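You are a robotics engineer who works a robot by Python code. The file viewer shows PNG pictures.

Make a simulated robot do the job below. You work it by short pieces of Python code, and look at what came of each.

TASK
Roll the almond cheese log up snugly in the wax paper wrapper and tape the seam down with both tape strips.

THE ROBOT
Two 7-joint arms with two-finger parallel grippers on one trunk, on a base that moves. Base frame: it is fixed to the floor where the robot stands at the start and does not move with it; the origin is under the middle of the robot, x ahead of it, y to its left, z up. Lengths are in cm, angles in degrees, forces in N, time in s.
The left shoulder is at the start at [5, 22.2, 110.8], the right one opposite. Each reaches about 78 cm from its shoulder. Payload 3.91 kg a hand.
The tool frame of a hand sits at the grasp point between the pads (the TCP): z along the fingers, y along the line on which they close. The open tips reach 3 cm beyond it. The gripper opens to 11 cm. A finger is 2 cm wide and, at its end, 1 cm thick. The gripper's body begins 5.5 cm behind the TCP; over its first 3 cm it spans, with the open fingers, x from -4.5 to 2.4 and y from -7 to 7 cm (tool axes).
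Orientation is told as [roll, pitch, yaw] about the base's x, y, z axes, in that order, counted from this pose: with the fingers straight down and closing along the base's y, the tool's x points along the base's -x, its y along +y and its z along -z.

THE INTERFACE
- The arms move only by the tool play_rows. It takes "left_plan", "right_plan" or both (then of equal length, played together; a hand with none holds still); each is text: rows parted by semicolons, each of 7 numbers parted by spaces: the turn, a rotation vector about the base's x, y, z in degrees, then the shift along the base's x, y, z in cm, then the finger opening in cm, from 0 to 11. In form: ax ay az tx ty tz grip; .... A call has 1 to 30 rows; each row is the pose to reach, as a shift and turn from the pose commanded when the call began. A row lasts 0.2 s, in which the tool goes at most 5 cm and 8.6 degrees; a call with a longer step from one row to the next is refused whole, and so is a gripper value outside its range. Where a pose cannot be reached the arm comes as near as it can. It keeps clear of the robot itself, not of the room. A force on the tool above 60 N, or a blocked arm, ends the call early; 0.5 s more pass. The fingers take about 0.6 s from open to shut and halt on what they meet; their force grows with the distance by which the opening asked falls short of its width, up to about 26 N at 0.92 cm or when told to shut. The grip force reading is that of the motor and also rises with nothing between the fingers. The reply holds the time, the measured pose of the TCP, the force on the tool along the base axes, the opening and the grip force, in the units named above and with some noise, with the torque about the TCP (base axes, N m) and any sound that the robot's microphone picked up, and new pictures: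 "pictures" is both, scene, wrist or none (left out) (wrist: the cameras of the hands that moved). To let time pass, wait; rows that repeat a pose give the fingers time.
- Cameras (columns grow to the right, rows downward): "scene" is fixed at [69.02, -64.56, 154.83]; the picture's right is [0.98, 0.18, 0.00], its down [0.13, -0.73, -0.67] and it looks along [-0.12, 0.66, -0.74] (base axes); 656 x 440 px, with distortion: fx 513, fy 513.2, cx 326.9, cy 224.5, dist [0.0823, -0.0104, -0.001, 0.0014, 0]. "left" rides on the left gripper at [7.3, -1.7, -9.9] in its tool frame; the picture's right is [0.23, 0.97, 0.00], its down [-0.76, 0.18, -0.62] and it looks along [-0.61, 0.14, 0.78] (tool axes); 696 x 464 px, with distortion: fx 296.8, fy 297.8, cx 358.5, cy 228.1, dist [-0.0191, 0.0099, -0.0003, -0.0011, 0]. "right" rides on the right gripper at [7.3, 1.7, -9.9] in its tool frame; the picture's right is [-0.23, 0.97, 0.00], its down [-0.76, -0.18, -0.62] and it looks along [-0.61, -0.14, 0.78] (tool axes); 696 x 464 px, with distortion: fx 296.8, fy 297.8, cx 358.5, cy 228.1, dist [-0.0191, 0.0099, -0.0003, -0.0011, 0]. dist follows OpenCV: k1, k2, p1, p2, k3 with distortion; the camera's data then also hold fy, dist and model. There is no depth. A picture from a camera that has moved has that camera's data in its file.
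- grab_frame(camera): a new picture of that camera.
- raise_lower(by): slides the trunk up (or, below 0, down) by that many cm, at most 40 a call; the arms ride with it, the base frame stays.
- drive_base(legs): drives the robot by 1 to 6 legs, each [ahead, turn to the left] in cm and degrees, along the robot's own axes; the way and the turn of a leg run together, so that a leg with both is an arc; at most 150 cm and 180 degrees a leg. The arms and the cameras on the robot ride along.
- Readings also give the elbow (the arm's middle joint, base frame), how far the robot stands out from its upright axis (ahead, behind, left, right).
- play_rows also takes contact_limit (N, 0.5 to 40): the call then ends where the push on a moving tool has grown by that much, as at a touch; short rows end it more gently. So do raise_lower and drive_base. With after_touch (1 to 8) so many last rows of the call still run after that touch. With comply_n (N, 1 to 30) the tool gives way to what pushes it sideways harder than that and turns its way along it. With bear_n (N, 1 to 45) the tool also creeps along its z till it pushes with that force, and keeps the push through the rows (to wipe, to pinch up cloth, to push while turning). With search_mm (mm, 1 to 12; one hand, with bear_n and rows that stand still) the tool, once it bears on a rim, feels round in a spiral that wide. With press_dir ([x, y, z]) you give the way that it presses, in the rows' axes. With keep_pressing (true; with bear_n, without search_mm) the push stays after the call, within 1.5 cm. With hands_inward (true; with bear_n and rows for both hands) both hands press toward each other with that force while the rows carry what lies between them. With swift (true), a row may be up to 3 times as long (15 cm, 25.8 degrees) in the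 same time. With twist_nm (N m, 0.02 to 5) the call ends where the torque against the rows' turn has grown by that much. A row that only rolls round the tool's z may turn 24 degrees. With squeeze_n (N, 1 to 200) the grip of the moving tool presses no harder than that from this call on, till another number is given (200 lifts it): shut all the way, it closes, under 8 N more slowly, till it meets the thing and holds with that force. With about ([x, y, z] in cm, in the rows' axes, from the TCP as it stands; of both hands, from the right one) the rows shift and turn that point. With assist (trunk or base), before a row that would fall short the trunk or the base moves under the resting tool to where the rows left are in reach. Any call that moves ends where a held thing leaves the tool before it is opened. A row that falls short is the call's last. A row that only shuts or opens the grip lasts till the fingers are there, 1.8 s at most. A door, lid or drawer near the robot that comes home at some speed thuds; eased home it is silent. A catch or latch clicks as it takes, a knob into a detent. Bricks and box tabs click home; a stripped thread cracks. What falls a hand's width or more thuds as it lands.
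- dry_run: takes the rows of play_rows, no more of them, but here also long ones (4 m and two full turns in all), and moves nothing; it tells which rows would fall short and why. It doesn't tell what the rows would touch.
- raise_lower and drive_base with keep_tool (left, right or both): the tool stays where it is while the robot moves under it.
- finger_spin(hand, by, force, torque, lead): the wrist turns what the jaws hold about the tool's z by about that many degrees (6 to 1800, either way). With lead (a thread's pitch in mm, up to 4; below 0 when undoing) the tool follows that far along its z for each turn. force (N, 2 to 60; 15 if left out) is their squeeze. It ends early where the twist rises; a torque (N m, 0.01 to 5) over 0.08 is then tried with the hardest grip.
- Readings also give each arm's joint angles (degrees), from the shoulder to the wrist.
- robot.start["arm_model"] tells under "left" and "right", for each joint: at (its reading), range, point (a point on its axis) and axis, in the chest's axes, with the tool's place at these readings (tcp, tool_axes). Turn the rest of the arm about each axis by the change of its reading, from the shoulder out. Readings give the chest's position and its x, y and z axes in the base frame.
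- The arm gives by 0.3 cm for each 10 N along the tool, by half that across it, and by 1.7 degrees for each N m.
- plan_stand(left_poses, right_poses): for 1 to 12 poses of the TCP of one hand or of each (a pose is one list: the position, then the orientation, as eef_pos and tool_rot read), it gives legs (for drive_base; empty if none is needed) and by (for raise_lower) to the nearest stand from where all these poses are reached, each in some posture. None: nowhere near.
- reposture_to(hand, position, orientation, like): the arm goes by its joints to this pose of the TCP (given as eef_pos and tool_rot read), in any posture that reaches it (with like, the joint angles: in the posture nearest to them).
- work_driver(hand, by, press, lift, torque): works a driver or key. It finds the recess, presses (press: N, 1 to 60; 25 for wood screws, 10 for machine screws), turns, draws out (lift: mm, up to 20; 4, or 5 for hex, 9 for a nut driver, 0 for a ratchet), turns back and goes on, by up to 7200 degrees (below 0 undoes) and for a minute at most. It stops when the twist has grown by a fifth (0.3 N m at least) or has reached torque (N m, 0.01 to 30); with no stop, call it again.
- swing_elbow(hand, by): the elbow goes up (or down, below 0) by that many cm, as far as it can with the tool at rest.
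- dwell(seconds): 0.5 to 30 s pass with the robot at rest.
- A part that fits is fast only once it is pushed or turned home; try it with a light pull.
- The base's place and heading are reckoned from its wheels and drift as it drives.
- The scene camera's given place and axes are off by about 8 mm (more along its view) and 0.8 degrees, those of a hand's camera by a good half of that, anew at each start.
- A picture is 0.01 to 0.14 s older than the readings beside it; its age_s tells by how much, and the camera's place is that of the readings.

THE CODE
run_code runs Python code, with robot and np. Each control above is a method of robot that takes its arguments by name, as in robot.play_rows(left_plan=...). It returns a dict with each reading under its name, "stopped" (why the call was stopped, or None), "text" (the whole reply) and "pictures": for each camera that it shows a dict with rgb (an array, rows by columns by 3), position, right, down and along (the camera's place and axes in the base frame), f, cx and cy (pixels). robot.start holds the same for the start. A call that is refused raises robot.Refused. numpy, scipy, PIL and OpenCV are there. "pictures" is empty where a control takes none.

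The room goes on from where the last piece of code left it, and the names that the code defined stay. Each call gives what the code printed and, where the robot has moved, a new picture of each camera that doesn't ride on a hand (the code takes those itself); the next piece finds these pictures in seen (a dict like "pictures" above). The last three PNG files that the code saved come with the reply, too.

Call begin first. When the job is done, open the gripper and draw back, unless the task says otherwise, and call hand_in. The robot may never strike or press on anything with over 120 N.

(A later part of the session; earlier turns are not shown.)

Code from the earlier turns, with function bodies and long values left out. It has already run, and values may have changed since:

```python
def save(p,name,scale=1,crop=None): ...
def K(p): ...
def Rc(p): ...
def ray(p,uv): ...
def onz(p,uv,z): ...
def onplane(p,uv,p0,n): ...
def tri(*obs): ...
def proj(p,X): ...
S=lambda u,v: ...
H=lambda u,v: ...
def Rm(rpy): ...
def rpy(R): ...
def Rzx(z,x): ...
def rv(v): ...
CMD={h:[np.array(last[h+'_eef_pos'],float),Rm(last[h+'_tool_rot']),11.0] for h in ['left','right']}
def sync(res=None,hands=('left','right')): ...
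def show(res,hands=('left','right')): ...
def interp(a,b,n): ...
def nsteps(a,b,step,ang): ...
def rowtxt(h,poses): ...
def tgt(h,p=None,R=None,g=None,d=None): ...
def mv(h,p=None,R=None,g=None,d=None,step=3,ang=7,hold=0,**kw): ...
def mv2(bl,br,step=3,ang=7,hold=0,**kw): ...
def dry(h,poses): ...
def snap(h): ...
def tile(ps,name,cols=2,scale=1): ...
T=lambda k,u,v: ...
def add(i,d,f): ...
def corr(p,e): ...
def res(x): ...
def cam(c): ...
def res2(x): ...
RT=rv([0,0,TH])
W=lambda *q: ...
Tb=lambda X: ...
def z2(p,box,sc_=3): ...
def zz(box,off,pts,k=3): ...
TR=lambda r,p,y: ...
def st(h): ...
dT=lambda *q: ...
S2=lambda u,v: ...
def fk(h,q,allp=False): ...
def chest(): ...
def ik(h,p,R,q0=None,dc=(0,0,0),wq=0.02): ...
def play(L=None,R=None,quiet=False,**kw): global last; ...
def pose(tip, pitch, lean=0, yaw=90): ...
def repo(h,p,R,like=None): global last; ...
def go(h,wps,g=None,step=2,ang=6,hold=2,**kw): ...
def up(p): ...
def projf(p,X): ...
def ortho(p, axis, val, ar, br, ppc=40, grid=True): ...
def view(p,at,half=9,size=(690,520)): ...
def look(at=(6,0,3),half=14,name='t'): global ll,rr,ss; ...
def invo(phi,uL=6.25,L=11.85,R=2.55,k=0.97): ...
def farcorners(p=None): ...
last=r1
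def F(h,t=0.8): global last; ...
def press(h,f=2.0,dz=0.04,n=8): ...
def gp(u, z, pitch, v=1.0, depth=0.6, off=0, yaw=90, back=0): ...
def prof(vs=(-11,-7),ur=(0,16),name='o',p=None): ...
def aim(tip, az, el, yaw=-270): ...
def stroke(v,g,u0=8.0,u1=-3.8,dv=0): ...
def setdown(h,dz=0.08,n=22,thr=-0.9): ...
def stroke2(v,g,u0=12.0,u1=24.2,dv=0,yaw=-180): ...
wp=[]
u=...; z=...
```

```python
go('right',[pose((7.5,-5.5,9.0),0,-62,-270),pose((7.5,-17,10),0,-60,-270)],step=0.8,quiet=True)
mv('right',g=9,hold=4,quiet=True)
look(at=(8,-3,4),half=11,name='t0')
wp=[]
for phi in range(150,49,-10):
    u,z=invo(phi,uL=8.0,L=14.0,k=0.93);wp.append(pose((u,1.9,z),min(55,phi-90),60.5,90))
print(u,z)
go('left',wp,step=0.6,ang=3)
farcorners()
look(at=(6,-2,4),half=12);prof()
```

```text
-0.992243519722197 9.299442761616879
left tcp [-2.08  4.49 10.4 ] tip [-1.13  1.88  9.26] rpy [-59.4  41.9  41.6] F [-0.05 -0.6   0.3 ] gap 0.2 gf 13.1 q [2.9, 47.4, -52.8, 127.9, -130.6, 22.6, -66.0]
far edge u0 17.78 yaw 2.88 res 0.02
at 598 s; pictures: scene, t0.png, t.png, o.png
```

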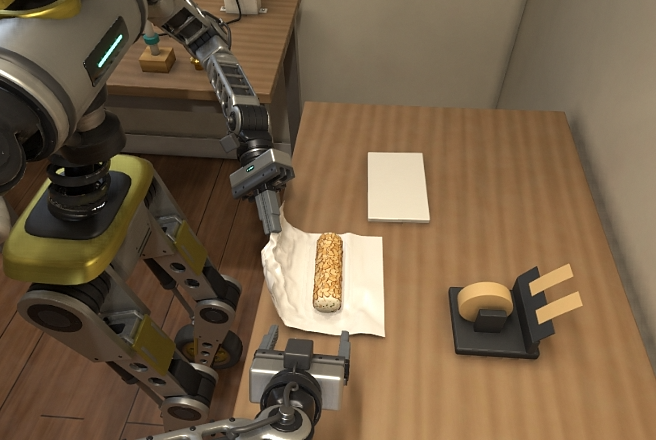

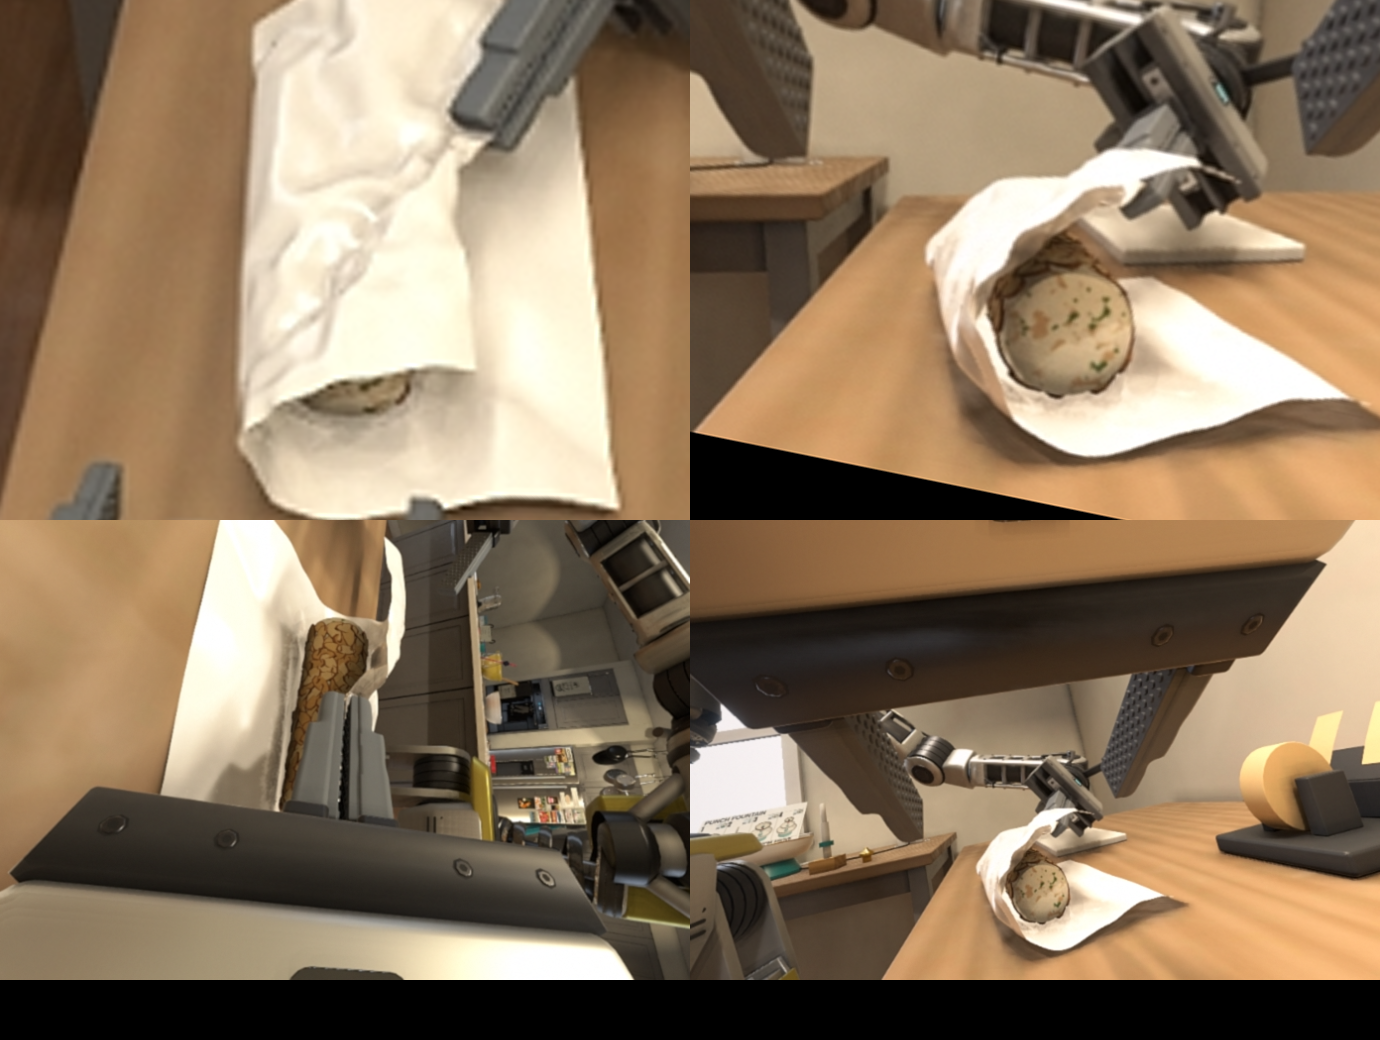

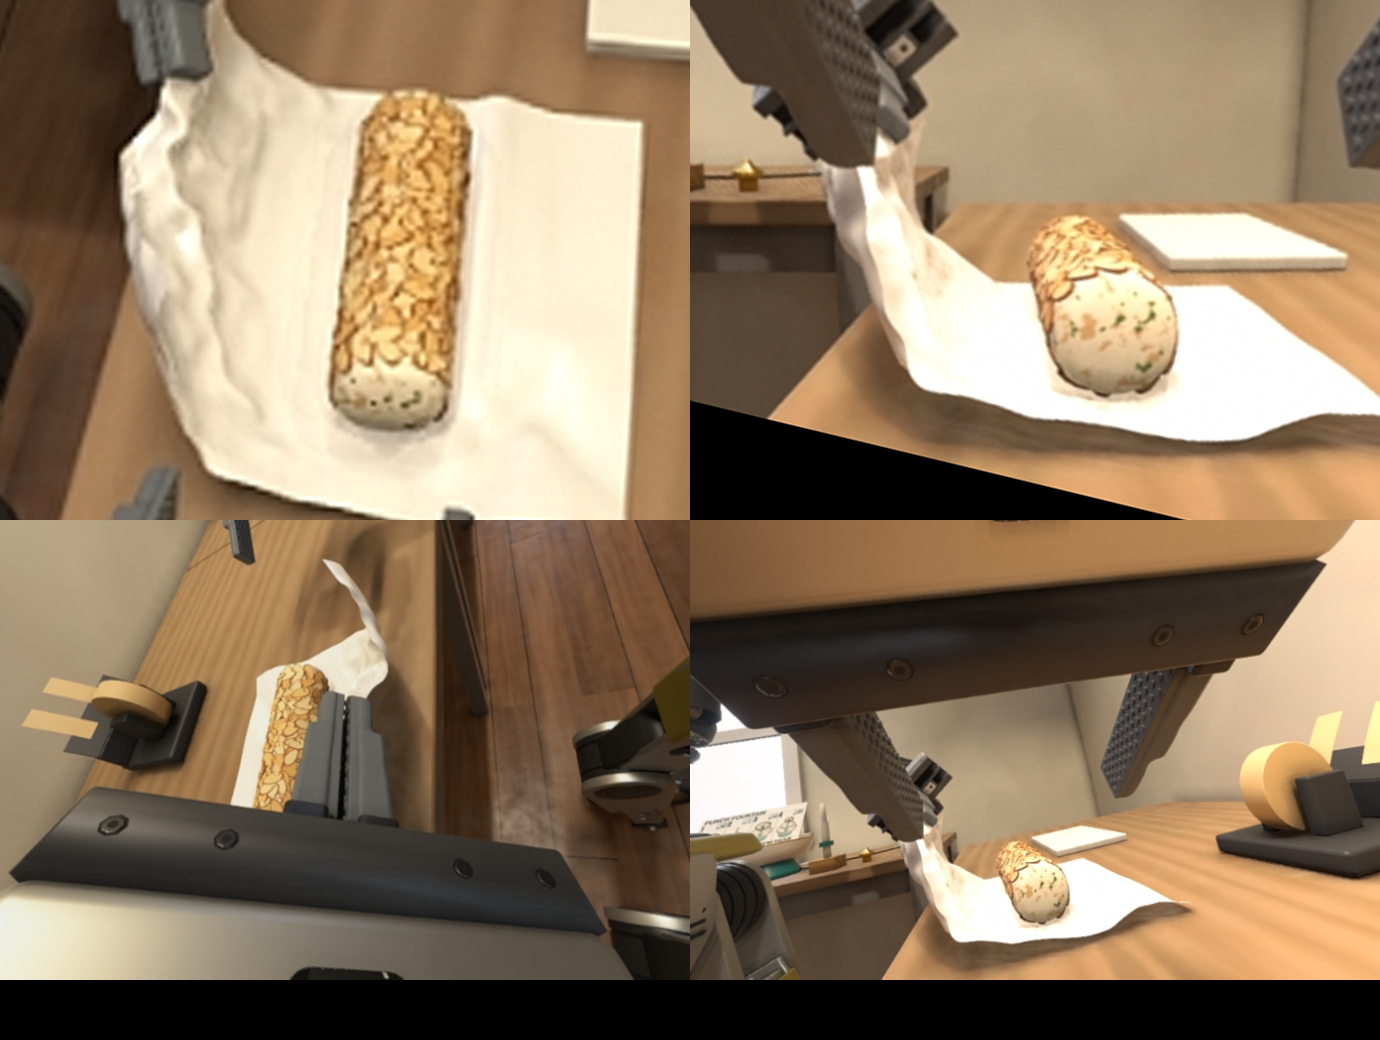

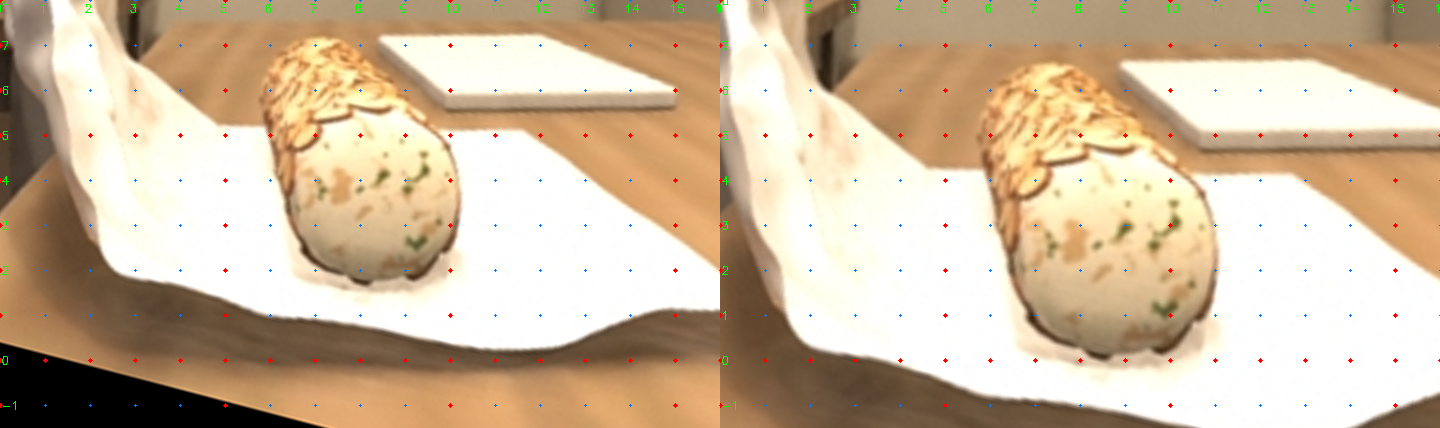

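```python
mv('right',g=0,hold=6,quiet=True)
go('right',[pose((8.5,-8,9),0,-55,-270),pose((8.4,1.5,6.8),0,-55,-270)],step=1.2,quiet=True)
mv('right',d=[0,0,-1.5],step=0.07,contact_limit=2.5)
press('right',4.0)
go('left',[pose((-2.6,1.9,7.6),-50,60.5,90)],step=0.4,quiet=True)
for k in range(10):
    mv('left',d=dT(-0.25,0,0.17),hold=1,quiet=True);f=F('left',0.6);print(Tb(last['left_eef_pos']),f,RT.T@np.array(last['right_wrist_force']))
    if f@np.array([0.82,0,-0.57])>1.6:break
farcorners()
look(at=(4,-2,4),half=12)
```

```text
STOPPED stopped in row 17 (right hand): the force on the tool changed by as much as was asked; the commanded pose now 
right tcp [ 8.36 -0.82  7.38] tip [8.37 1.64 5.67] rpy [ -0.  -55.2  89.8] F [-0.  -1.2  1.4] gap 0.0 gf 19.8 q [47.5, 44.1, -79.3, 100.0, -74.5, 36.6, 117.0]
press right 3 [ 0.26 -0.42  4.1 ]
right tcp [ 8.38 -0.82  7.37] tip [8.4  1.65 5.67] rpy [ -0.2 -55.4  89.9] F [ 0.26 -0.42  4.1 ] gap 0.0 gf 20.2 q [47.4, 44.1, -79.2, 99.9, -74.3, 36.5, 116.8]
[-3.89  4.5   8.67] [0.34 0.47 1.  ] [ 0.43 -0.84  2.7 ]
[-4.46  4.41  8.73] [-0.87 -0.83  0.5 ] [ 0.46 -0.44  2.7 ]
[-4.53  4.56  8.99] [-0.12 -0.19  0.1 ] [-0.06  0.51  2.7 ]
[-4.69  4.45  9.21] [-0.26  0.52 -0.5 ] [-0.44 -0.46  3.1 ]
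[-5.15  4.47  9.41] [-0.29  0.13  0.  ] [ 0.43 -0.84  3.7 ]
[-5.29  4.55  9.62] [ 0.37 -0.33 -0.7 ] [-0.46 -0.66  3.1 ]
[-5.59  4.48  9.73] [ 1.29 -0.21  0.3 ] [-0.84 -0.43  2.  ]
[-5.88  4.44  9.89] [ 2.31  0.   -1.  ] [-0.12 -0.19  3.5 ]
far edge u0 17.35 yaw 1.65 res 0.03
at 623 s; pictures: scene, t.png
```

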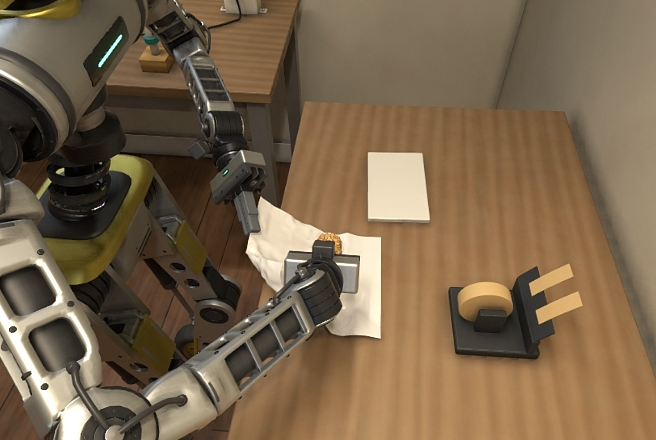

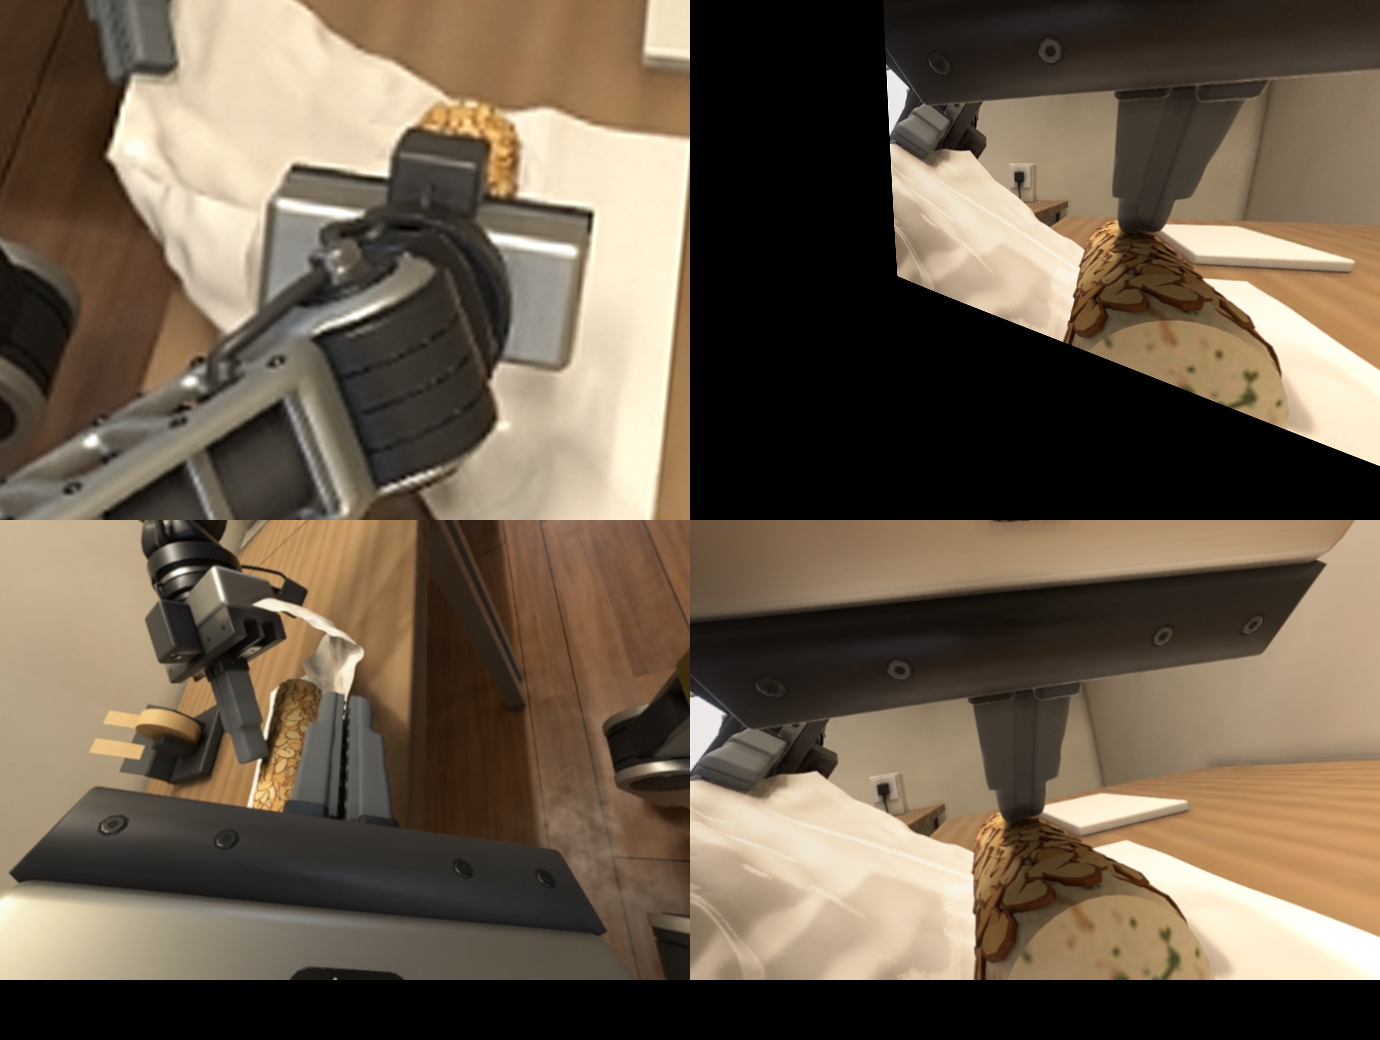

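```python
wp=[]
for phi in (35,28,20,12,6):
    u,z=invo(phi,uL=8.4,L=15.3,k=0.97);wp.append(pose((u,1.9,z),-52,60.5,90))
go('left',wp,step=0.6,quiet=True)
mv('left',g=3.5,hold=4,quiet=True,squeeze_n=200)
go('left',[pose((-7.8,7,4),-50,62,90),pose((-6.5,14,8),-35,60,90),pose((2,12,14),0,40,90)],step=1.0)
mv('right',d=[0,0,2.5],step=0.8,quiet=True)
go('right',[pose((8,-19,11),0,-55,-270)],step=1.5,quiet=True)
mv('right',g=9,hold=3,quiet=True)
farcorners()
look(at=(6,-2,2),half=14)
```

```text
left tcp [ 1.96 14.05 16.35] tip [ 1.96 12.12 14.05] rpy [ 0.  39.9 90.1] F [-0.43 -0.36  1.1 ] gap 3.46 gf 0.0 q [106.8, 57.4, -134.1, 129.0, -74.7, 25.6, -39.6]
far edge u0 17.39 yaw 1.42 res 0.02
at 641 s; pictures: scene, t.png
```

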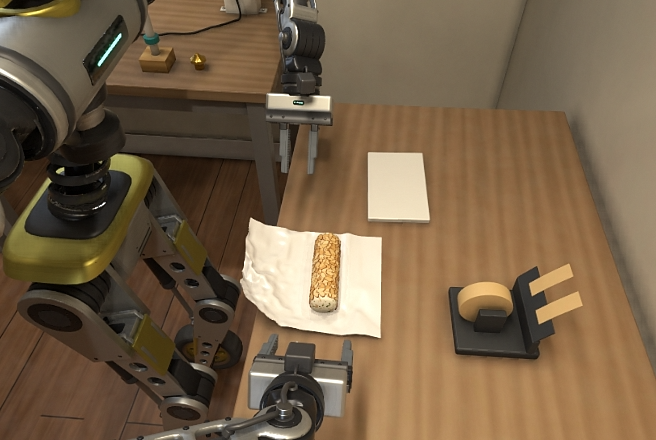

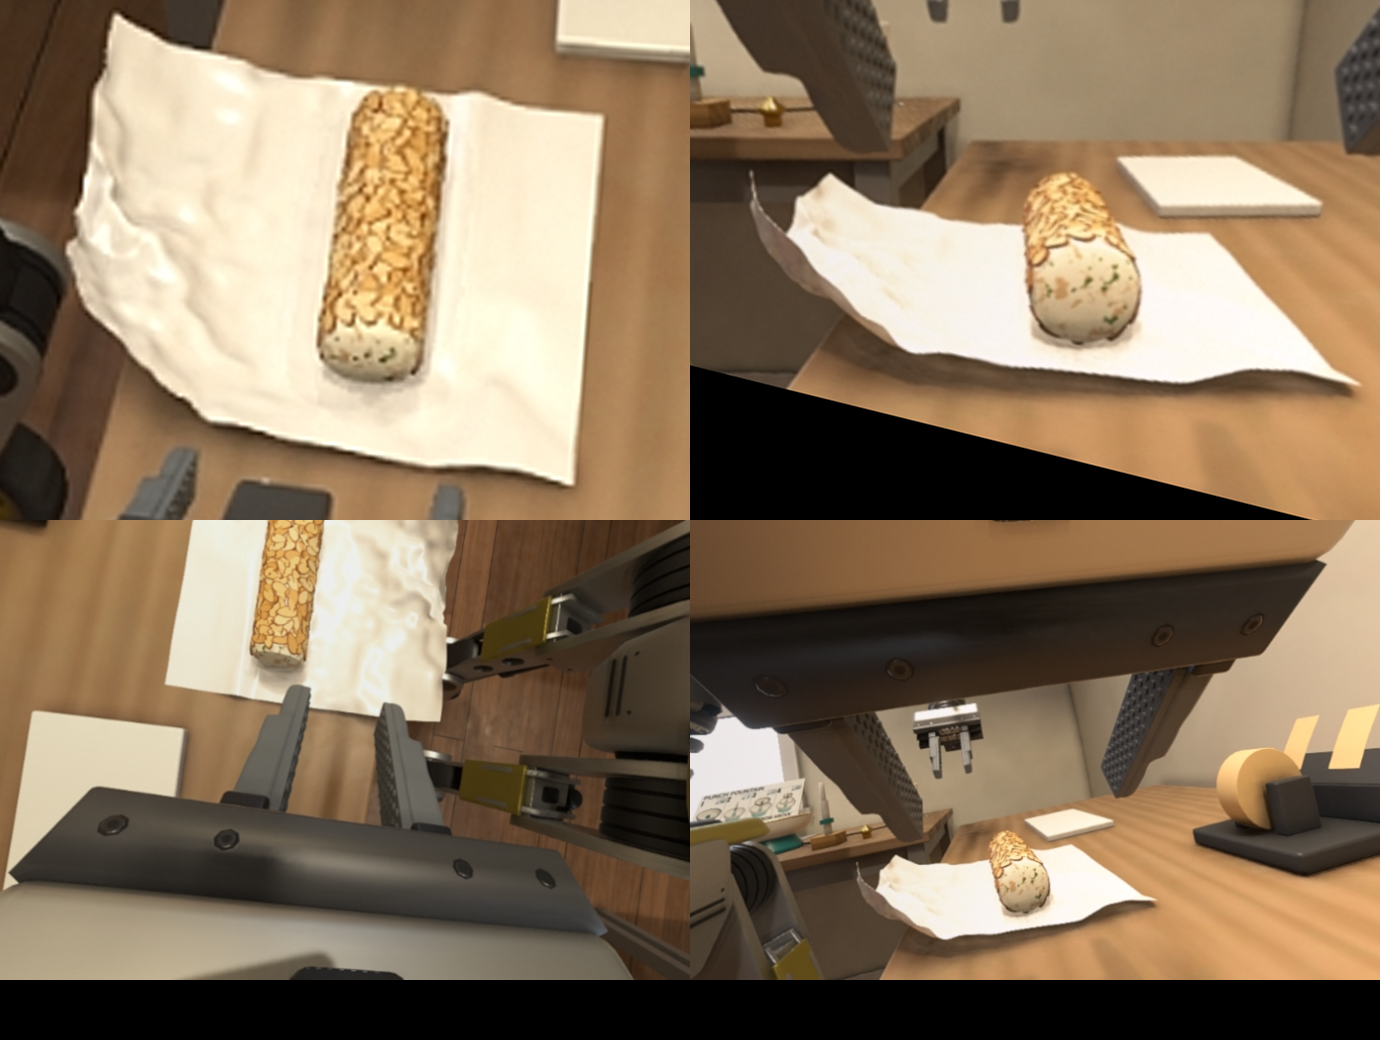

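```python
mv('left',g=8,hold=2,quiet=True)
go('left',[pose((10,10,14),0,15,120),pose((15,2,10),0,0,180),pose((15,0,1.5),0,0,181)],step=2,ang=8,quiet=True)
mv('left',d=[0,0,-1.8],step=0.1,contact_limit=2.5)
mv('left',p=CMD['left'][0]+dT(6.8,0,0),R=rv([0,0,-1])@CMD['left'][1],step=0.25,bear_n=3.5)
mv('left',hold=5,bear_n=5,keep_pressing=True)
go('right',[pose((7,-24,14),0,-50,-270)],step=2,quiet=True)
look(at=(9,-2,2),half=14)
go('right',[pose((7,-24,14),0,-50+50*k/6,-270+45*k) for k in range(1,7)],step=3,ang=8)
```

```text
STOPPED stopped in row 16 (left hand): the force on the tool changed by as much as was asked; the commanded pose now l
left tcp [14.86  0.16  3.16] tip [14.84  0.17  0.16] rpy [  -0.1   -0.3 -179. ] F [0.15 0.59 0.3 ] gap 8.01 gf 0.0 q [87.2, -3.9, -127.8, 67.4, -76.3, 54.6, 69.1]
left tcp [21.79  0.04  3.13] tip [21.79  0.04  0.13] rpy [   0.    -0.1 -179.5] F [-0.82 -0.23  2.1 ] gap 8.01 gf 0.1 q [79.8, -9.9, -123.2, 40.2, -71.3, 62.4, 49.1]
left tcp [21.79  0.04  3.13] tip [21.79  0.04  0.13] rpy [   0.    -0.1 -179.6] F [-0.75  0.57  4.8 ] gap 8.01 gf 0.3 q [79.7, -9.9, -123.2, 40.1, -71.4, 62.4, 49.1]
right tcp [  6.85 -24.07  17.11] tip [  6.84 -24.09  14.11] rpy [-0.3  0.1  0.2] F [ 0.   0.  -0.3] gap 9.0 gf 0.1 q [58.4, 63.9, -63.6, 119.9, -102.9, 94.7, -128.2]
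at 666 s; pictures: scene, t.png
```

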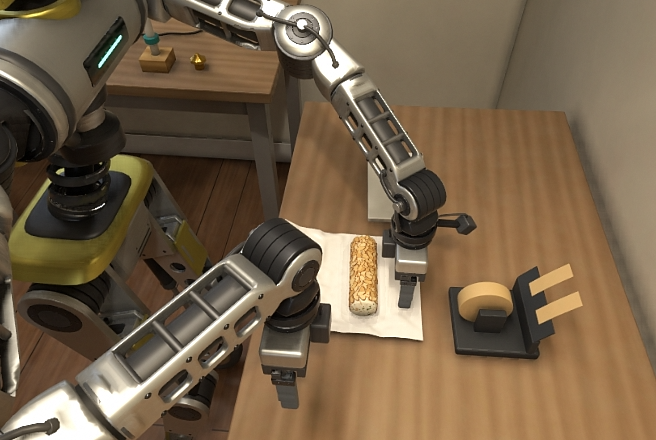

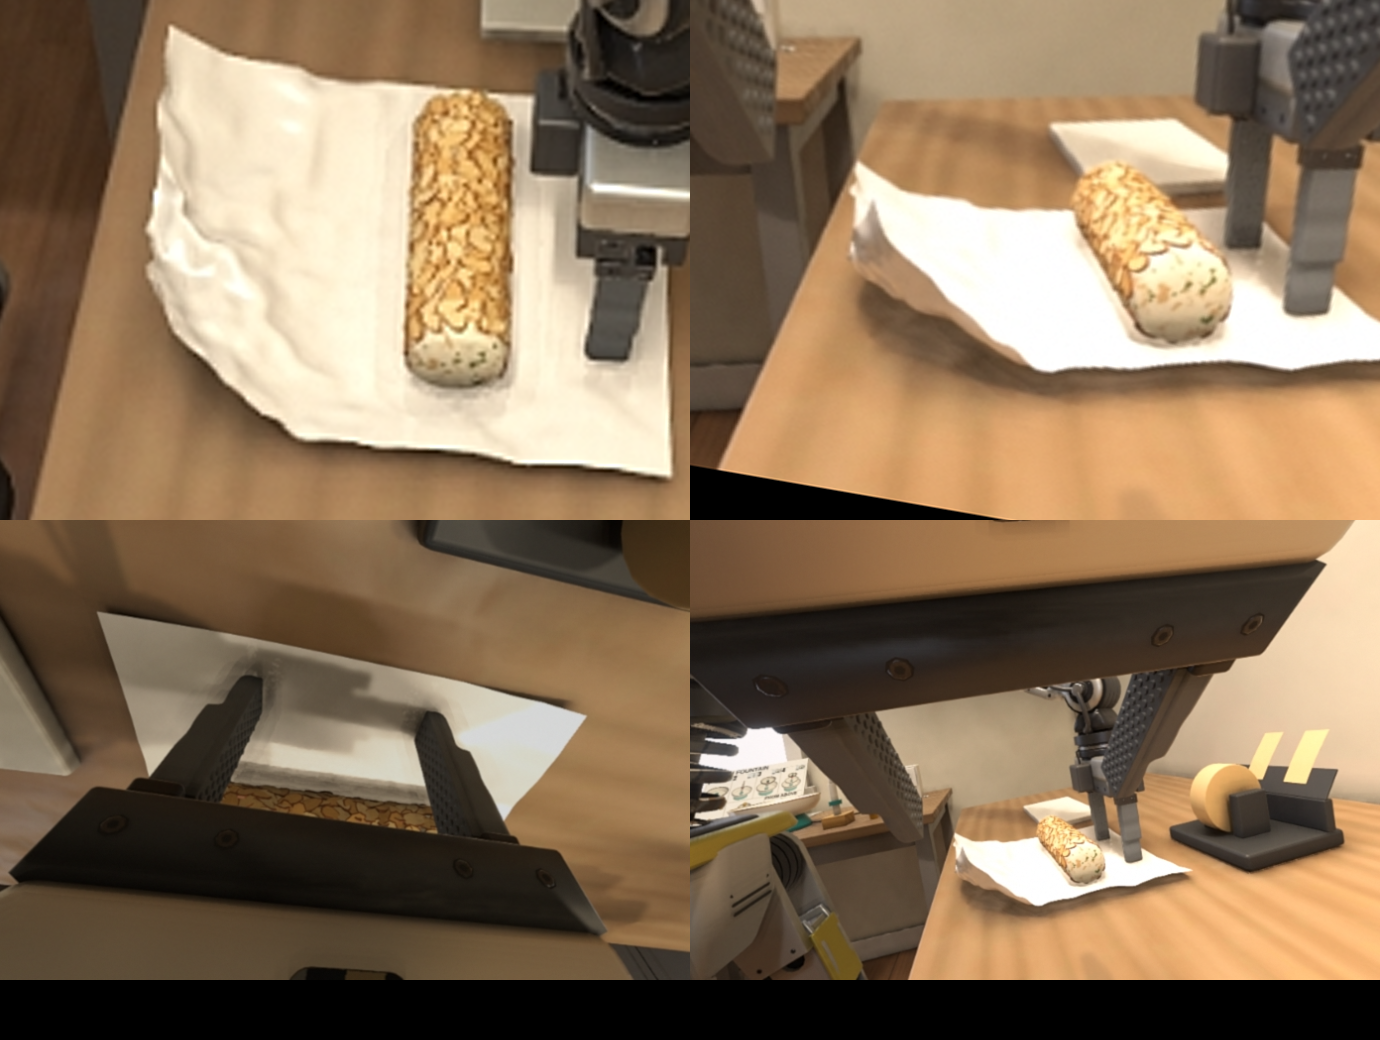

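```python
ZS=0.27
mv('right',g=2,hold=4,quiet=True)
go('right',[pose((8,-12,13),0,0,0),pose((10,0,10),0,0,0),pose((10,0,2.0),0,0,0),pose((10,0,ZS),0,0,0)],step=1.2,quiet=True)
go('right',[(*pose((10-0.35*k,0,ZS),0,0,0),min(11,2+0.4*k)) for k in range(1,39)],step=0.5,quiet=True,hold=0)
go('right',[pose((-4.8,0,1.5),0,0,0),pose((-4.5,0,8),0,0,0)],step=1.2,quiet=True)
stroke(-5.5,6.6,u0=10)
stroke(5.0,7.0,u0=10)
stroke(-2.0,8.0,u0=10)
go('right',[pose((3,-3,9),10,0,0)],g=11,step=2,hold=4)
print(F('right'),F('left'))
ss,rr=cam('scene'),cam('right');tile([ortho(rr,'z',0.2,(-6,14),(-14,12),33),ortho(ss,'z',0.2,(-6,14),(-14,12),33)],'o')
```

```text
>> right hand out of reach, approached as far as the arm can: row 15 (row 15: the arm would meet the other arm; short by 0.9 cm and 0.0 degrees)
right tcp [ 3.46 -3.04 11.99] tip [ 2.96 -3.03  9.03] rpy [0.4 9.7 0.4] F [-0.04  0.71 -0.3 ] gap 10.97 gf 0.1 q [60.3, 26.1, -77.1, 109.0, -105.7, 98.9, -101.0]
[-0.07  0.41 -0.1 ] [-1.39  0.22  4.9 ]
at 733 s; pictures: scene, o.png
```

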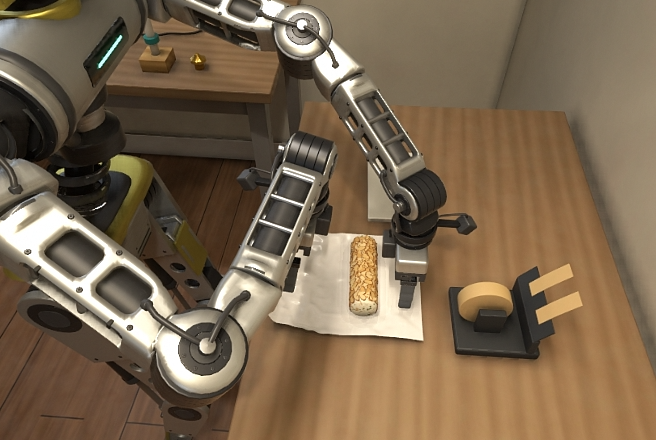

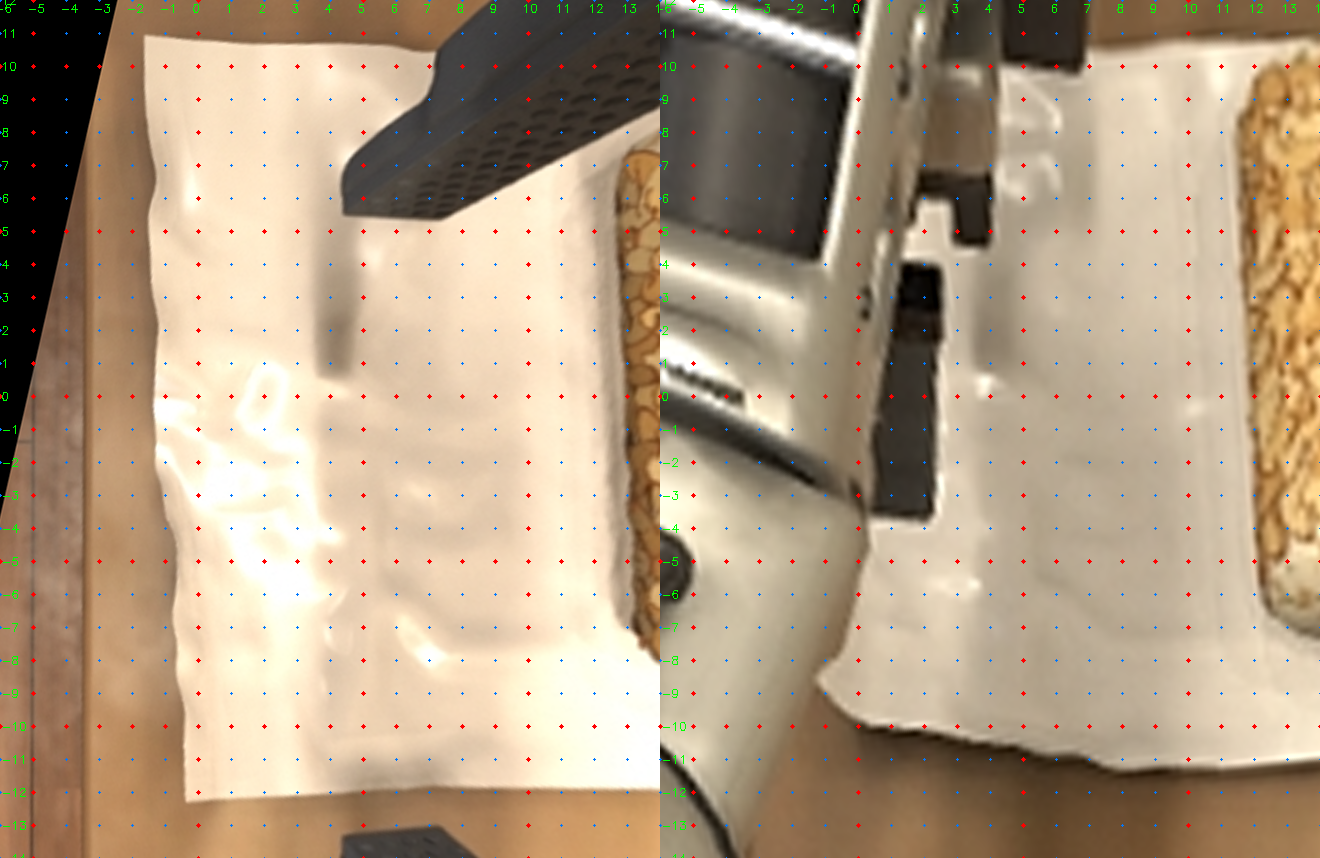

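```python
go('right',[pose((3,-22,14),0,0,0)],step=2,quiet=True)
mv('left',d=[0,0,10],step=1.5,hold=1,quiet=True)
mv('left',g=7,hold=2,quiet=True)
go('left',[pose((18,0,11),0,0,135),pose((14.7,0.3,10),0,0,92.5)],step=2,ang=8,quiet=True)
ss,ll=cam('scene'),cam('left')
tile([ortho(ss,'z',2.5,(4,26),(-13,13),25),ortho(ll,'z',2.5,(4,26),(-13,13),25)],'o')
```

```text
at 742 s; pictures: scene, o.png
```

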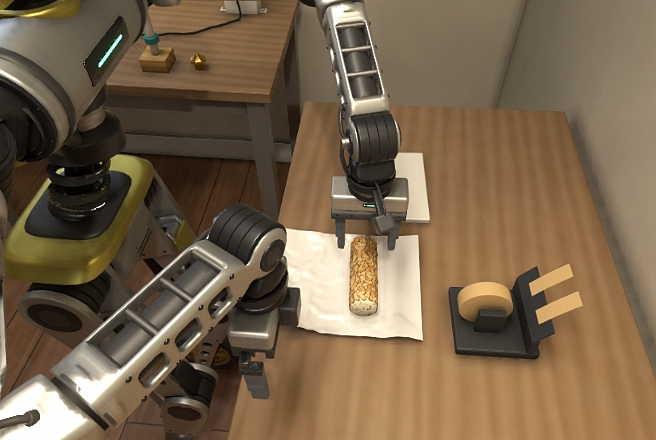

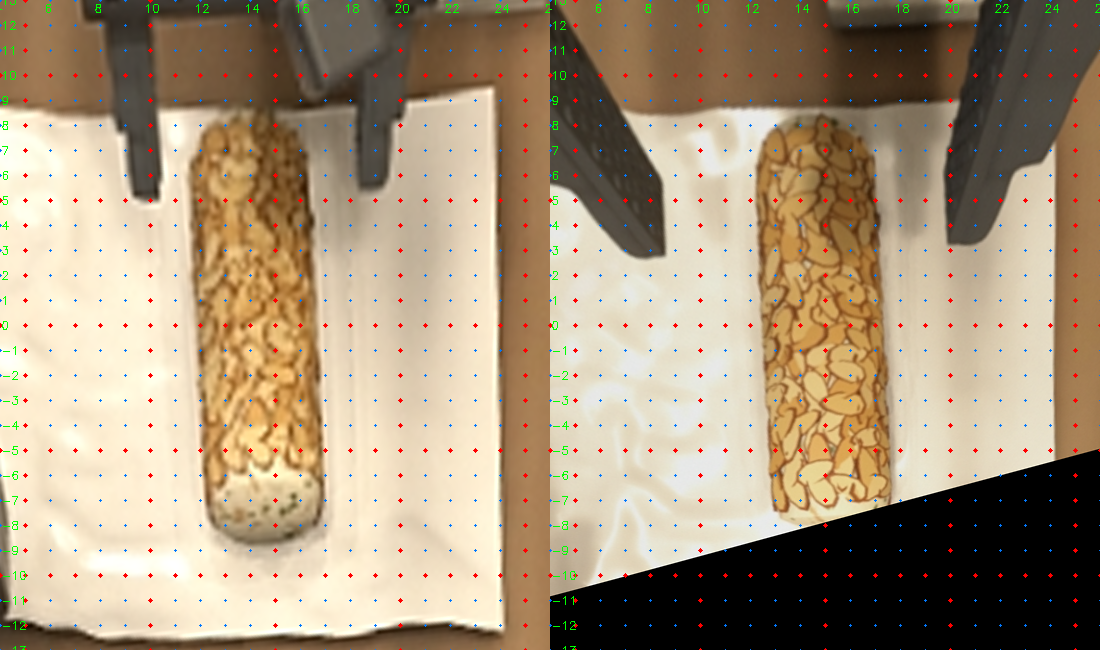

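```python
go('left',[pose((14.65,-0.1,1.5),0,0,92.7)],step=0.9,quiet=True)
mv('left',g=0,hold=3,squeeze_n=9)
mv('left',d=[0,0,5],step=0.8,hold=1,quiet=True)
go('left',[pose((19.7,24.5,7),0,0,93),pose((19.7,24.5,3.2),0,0,93)],step=1.8,quiet=True)
setdown('left')
mv('left',g=5.7,hold=2,quiet=True);mv('left',g=7.5,hold=2,quiet=True)
mv('left',d=[0,0,8],step=1.5,hold=1,quiet=True)
go('right',[pose((11.8,-0.4,8),0,0,2),pose((11.8,-0.4,1.5),0,0,2)],g=9,step=2,quiet=True)
mv('right',d=[0,0,-1.8],step=0.1,contact_limit=2.5)
mv('right',d=dT(0,-5.5,0),step=0.4,bear_n=3)
ss=cam('scene');save(cam('right'),'r',1.2)
```

```text
left tcp [14.55 -0.12  4.31] tip [14.54 -0.12  1.31] rpy [ 0.2 -0.1 92.4] F [-0.47  0.34 -0.2 ] gap 5.0 gf 7.9 q [84.7, -0.6, -120.1, 70.0, -84.4, 60.1, -16.9]
down 8 [-0.49  0.14  0.4 ]
left tcp [19.54 24.58  5.43] tip [19.53 24.59  2.43] rpy [ 0.2 -0.1 92.8] F [-0.49  0.14  0.4 ] gap 5.0 gf 7.9 q [88.7, 33.5, -122.8, 78.6, -83.8, 57.0, -43.3]
STOPPED stopped in row 16 (right hand): the force on the tool changed by as much as was asked; the commanded pose now 
right tcp [11.78 -0.55  3.05] tip [11.77 -0.54  0.05] rpy [0.1 0.1 2.3] F [0.08 0.9  0.2 ] gap 9.0 gf 0.0 q [57.0, 16.8, -82.9, 84.8, -121.0, 84.2, -115.0]
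right tcp [11.78 -5.95  3.06] tip [11.78 -5.95  0.06] rpy [0.  0.1 2.3] F [-0.66  0.46  2.3 ] gap 8.99 gf 0.1 q [56.7, 26.1, -82.6, 90.6, -119.7, 82.7, -118.1]
at 776 s; pictures: scene, r.png
```

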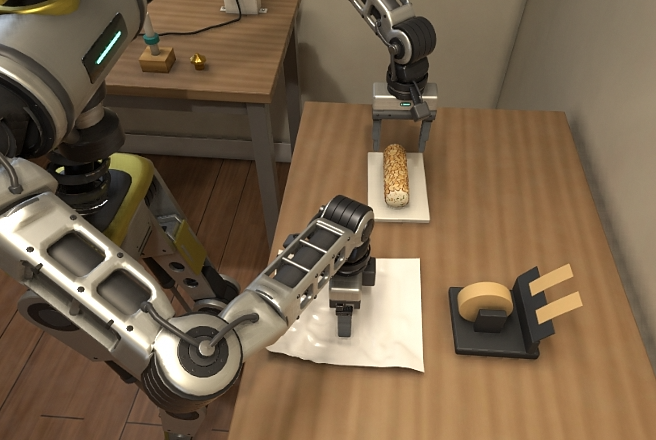

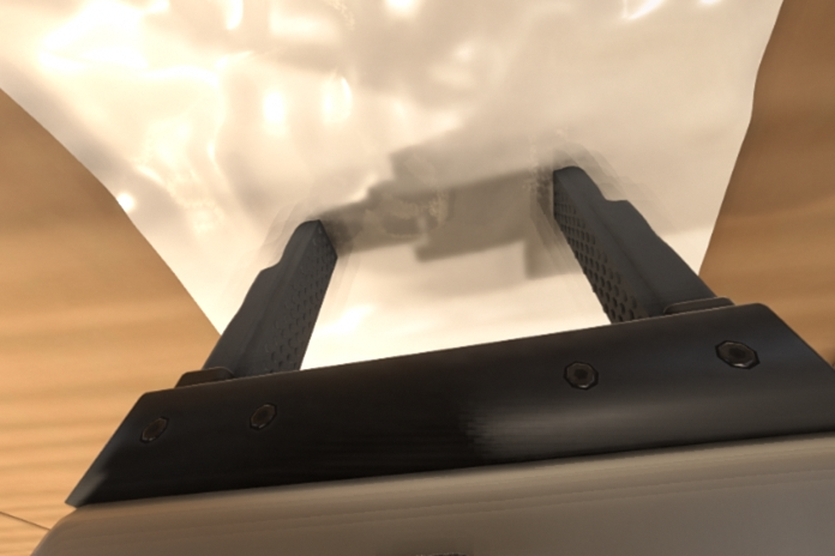

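```python
mv('right',R=rv([0,0,-91])@CMD['right'][1],ang=3.2,bear_n=3)
s0=cam('scene')
mv('right',R=rv([0,0,-91])@CMD['right'][1],ang=3.2,bear_n=3)
mv('right',d=dT(0,5.7,0),step=0.4,bear_n=3)
s1=cam('scene');tile([s0,s1],'t')
```

```text
right tcp [11.84 -6.02  3.1 ] tip [11.83 -6.02  0.1 ] rpy [ -0.1   0.1 -88.4] F [ 0.4  -1.14  2.1 ] gap 8.99 gf 0.0 q [47.3, 24.3, -69.8, 90.9, -128.1, 90.1, -32.3]
right tcp [11.84 -5.92  3.12] tip [11.84 -5.92  0.12] rpy [   0.     0.1 -179.7] F [-0.52 -0.26  1.9 ] gap 9.0 gf 0.1 q [36.6, 18.8, -54.2, 90.8, -140.1, 98.6, 50.8]
right tcp [11.73 -0.31  3.04] tip [11.73 -0.31  0.04] rpy [   0.     0.  -179.7] F [ 0.92 -0.98  3.2 ] gap 9.0 gf 0.1 q [38.9, 10.2, -57.4, 84.7, -142.4, 98.7, 54.4]
at 791 s; pictures: scene, t.png
```

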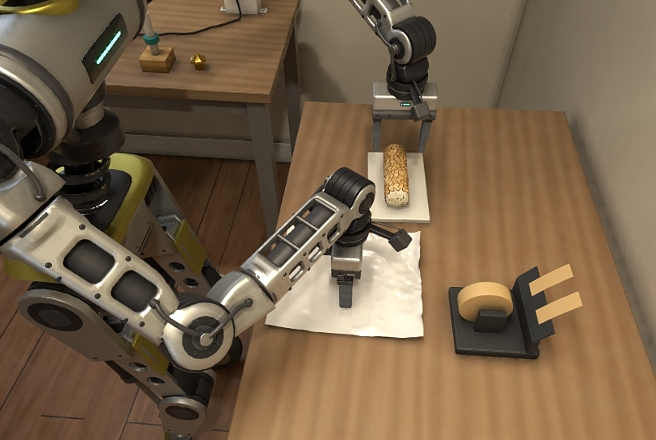

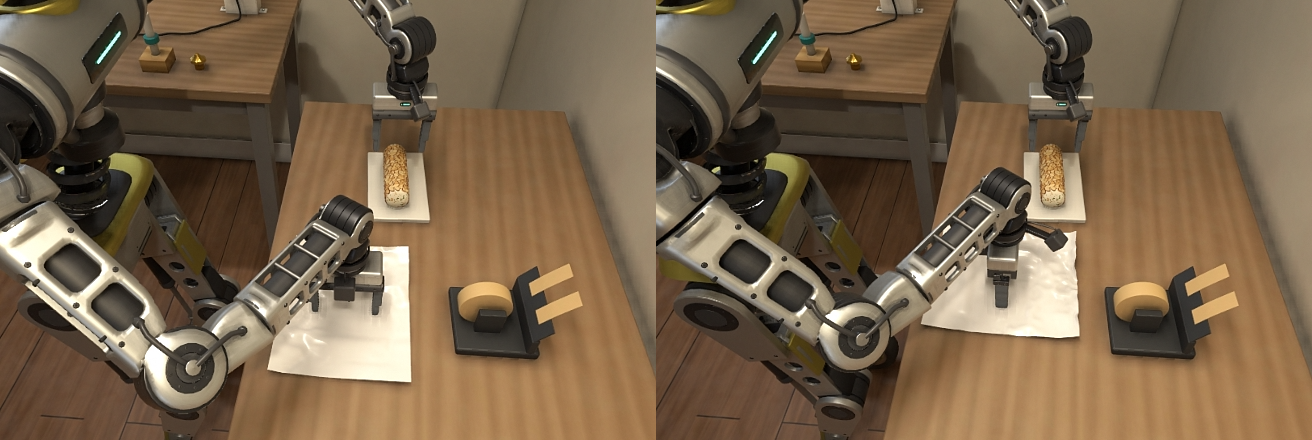

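```python
mv('right',d=dT(-5.4,0,0),step=0.3,bear_n=2.5)
mv('right',d=[0,0,7],step=1.5,quiet=True)
rt=cam('right')
go('right',[pose((7,-14,11),0,-25,-225),pose((7,-20,9),0,-58,-270)],step=2,ang=8)
ss,ll,rr=cam('scene'),cam('left'),cam('right')
tile([ortho(ss,'z',0,(-9,21),(-14,14),23),view(rr,(6,-2,1),17)],'o')
```

```text
right tcp [ 6.39 -0.41  3.21] tip [ 6.39 -0.41  0.21] rpy [   0.     0.  -179.6] F [0.78 0.94 3.4 ] gap 9.0 gf 0.0 q [33.5, 13.6, -59.7, 97.0, -144.1, 101.9, 61.0]
right tcp [  7.13 -22.4   10.26] tip [  7.12 -19.85   8.68] rpy [  0.5 -58.3  89.6] F [ 0.73 -0.87 -0.3 ] gap 9.0 gf 0.0 q [10.0, 58.1, -23.8, 93.0, -62.8, 73.2, 90.4]
at 800 s; pictures: scene, o.png
```

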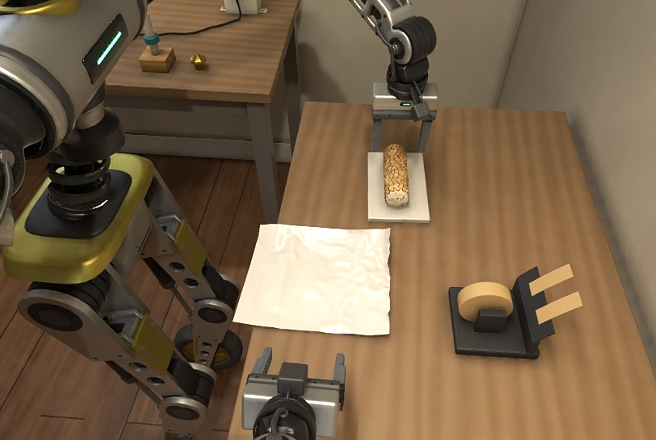

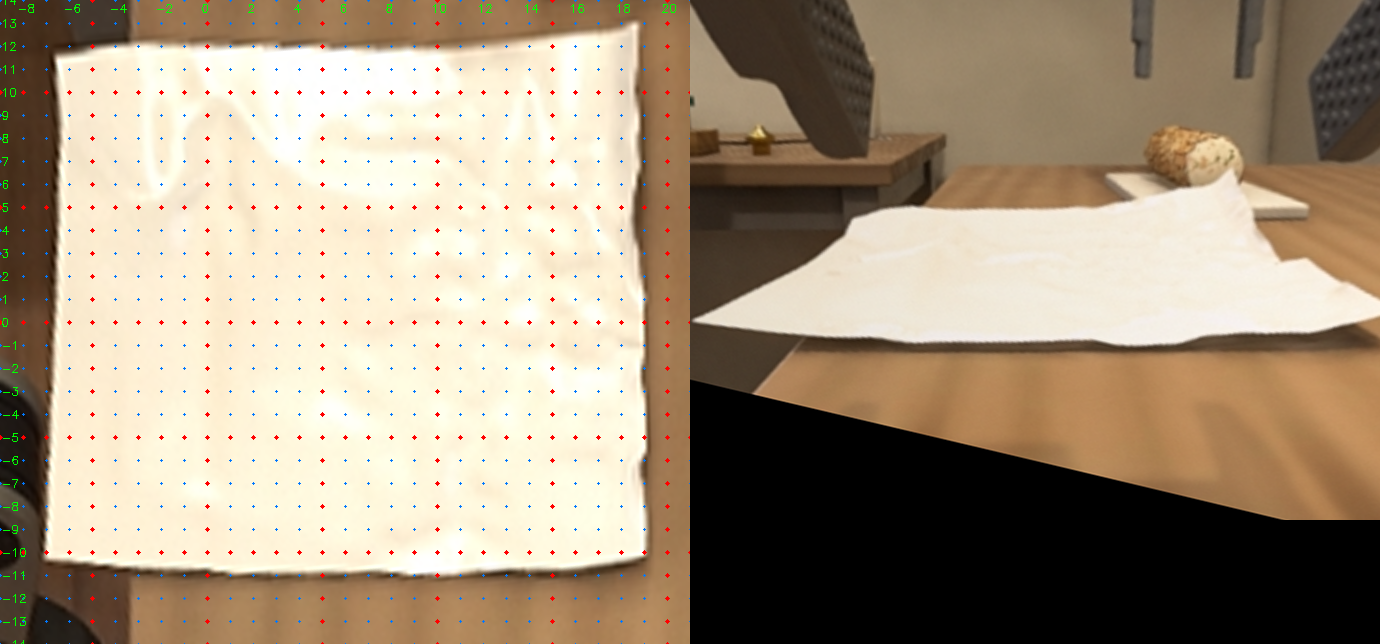

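```python
go('left',[pose((19.6,24.55,2.4),0,0,93)],step=1.0,quiet=True)
mv('left',g=0,hold=3,squeeze_n=9)
mv('left',d=[0,0,5],step=0.8,hold=1,quiet=True)
go('left',[pose((7.1,0.1,6.5),0,0,90),pose((7.1,0.1,1.9),0,0,90)],step=1.6,quiet=True)
setdown('left')
mv('left',g=5.7,hold=2,quiet=True);mv('left',g=7.5,hold=2,quiet=True)
mv('left',d=[0,0,9],step=1.5,hold=1,quiet=True)
go('left',[pose((6,3,14),0,50,90)],g=5,step=2,quiet=True)
wp=[pose(t,a,60,90) for t,a in [((-2,2,12),-10),((-6.5,2,8),-35),((-7.3,2,3.8),-52),((-7.3,2,0.8),-52),((-5.4,2,0.7),-52)]]
r=dry('left',[[*w,5] for w in wp])
if 'every row' in r['text']:
    go('left',wp[:4],g=5,quiet=True);go('left',wp[4:],step=0.5)
farcorners();look(at=(2,-2,2),half=13)
```

```text
left tcp [19.6  24.63  5.12] tip [19.59 24.63  2.12] rpy [ 0.2 -0.1 92.8] F [-0.46  0.54  0.3 ] gap 4.99 gf 8.1 q [87.4, 33.9, -121.2, 78.7, -85.2, 57.7, -43.0]
down 9 [ 0.12  0.19 -0.5 ]
left tcp [7.14 0.13 3.94] tip [7.14 0.12 0.94] rpy [-0.1  0.2 89.9] F [ 0.12  0.19 -0.5 ] gap 4.99 gf 7.7 q [84.5, 2.6, -121.3, 88.1, -95.3, 58.3, -1.4]
every row is in reach
left tcp [-6.59  4.75  1.45] tip [-5.42  2.15  0.52] rpy [-68.4  32.4  36.2] F [-0.75  0.67  0.  ] gap 4.96 gf 0.0 q [-3.3, 44.7, -64.2, 110.6, -163.2, -3.4, -56.6]
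far edge u0 18.34 yaw -0.76 res 0.2
at 834 s; pictures: scene, t.png
```

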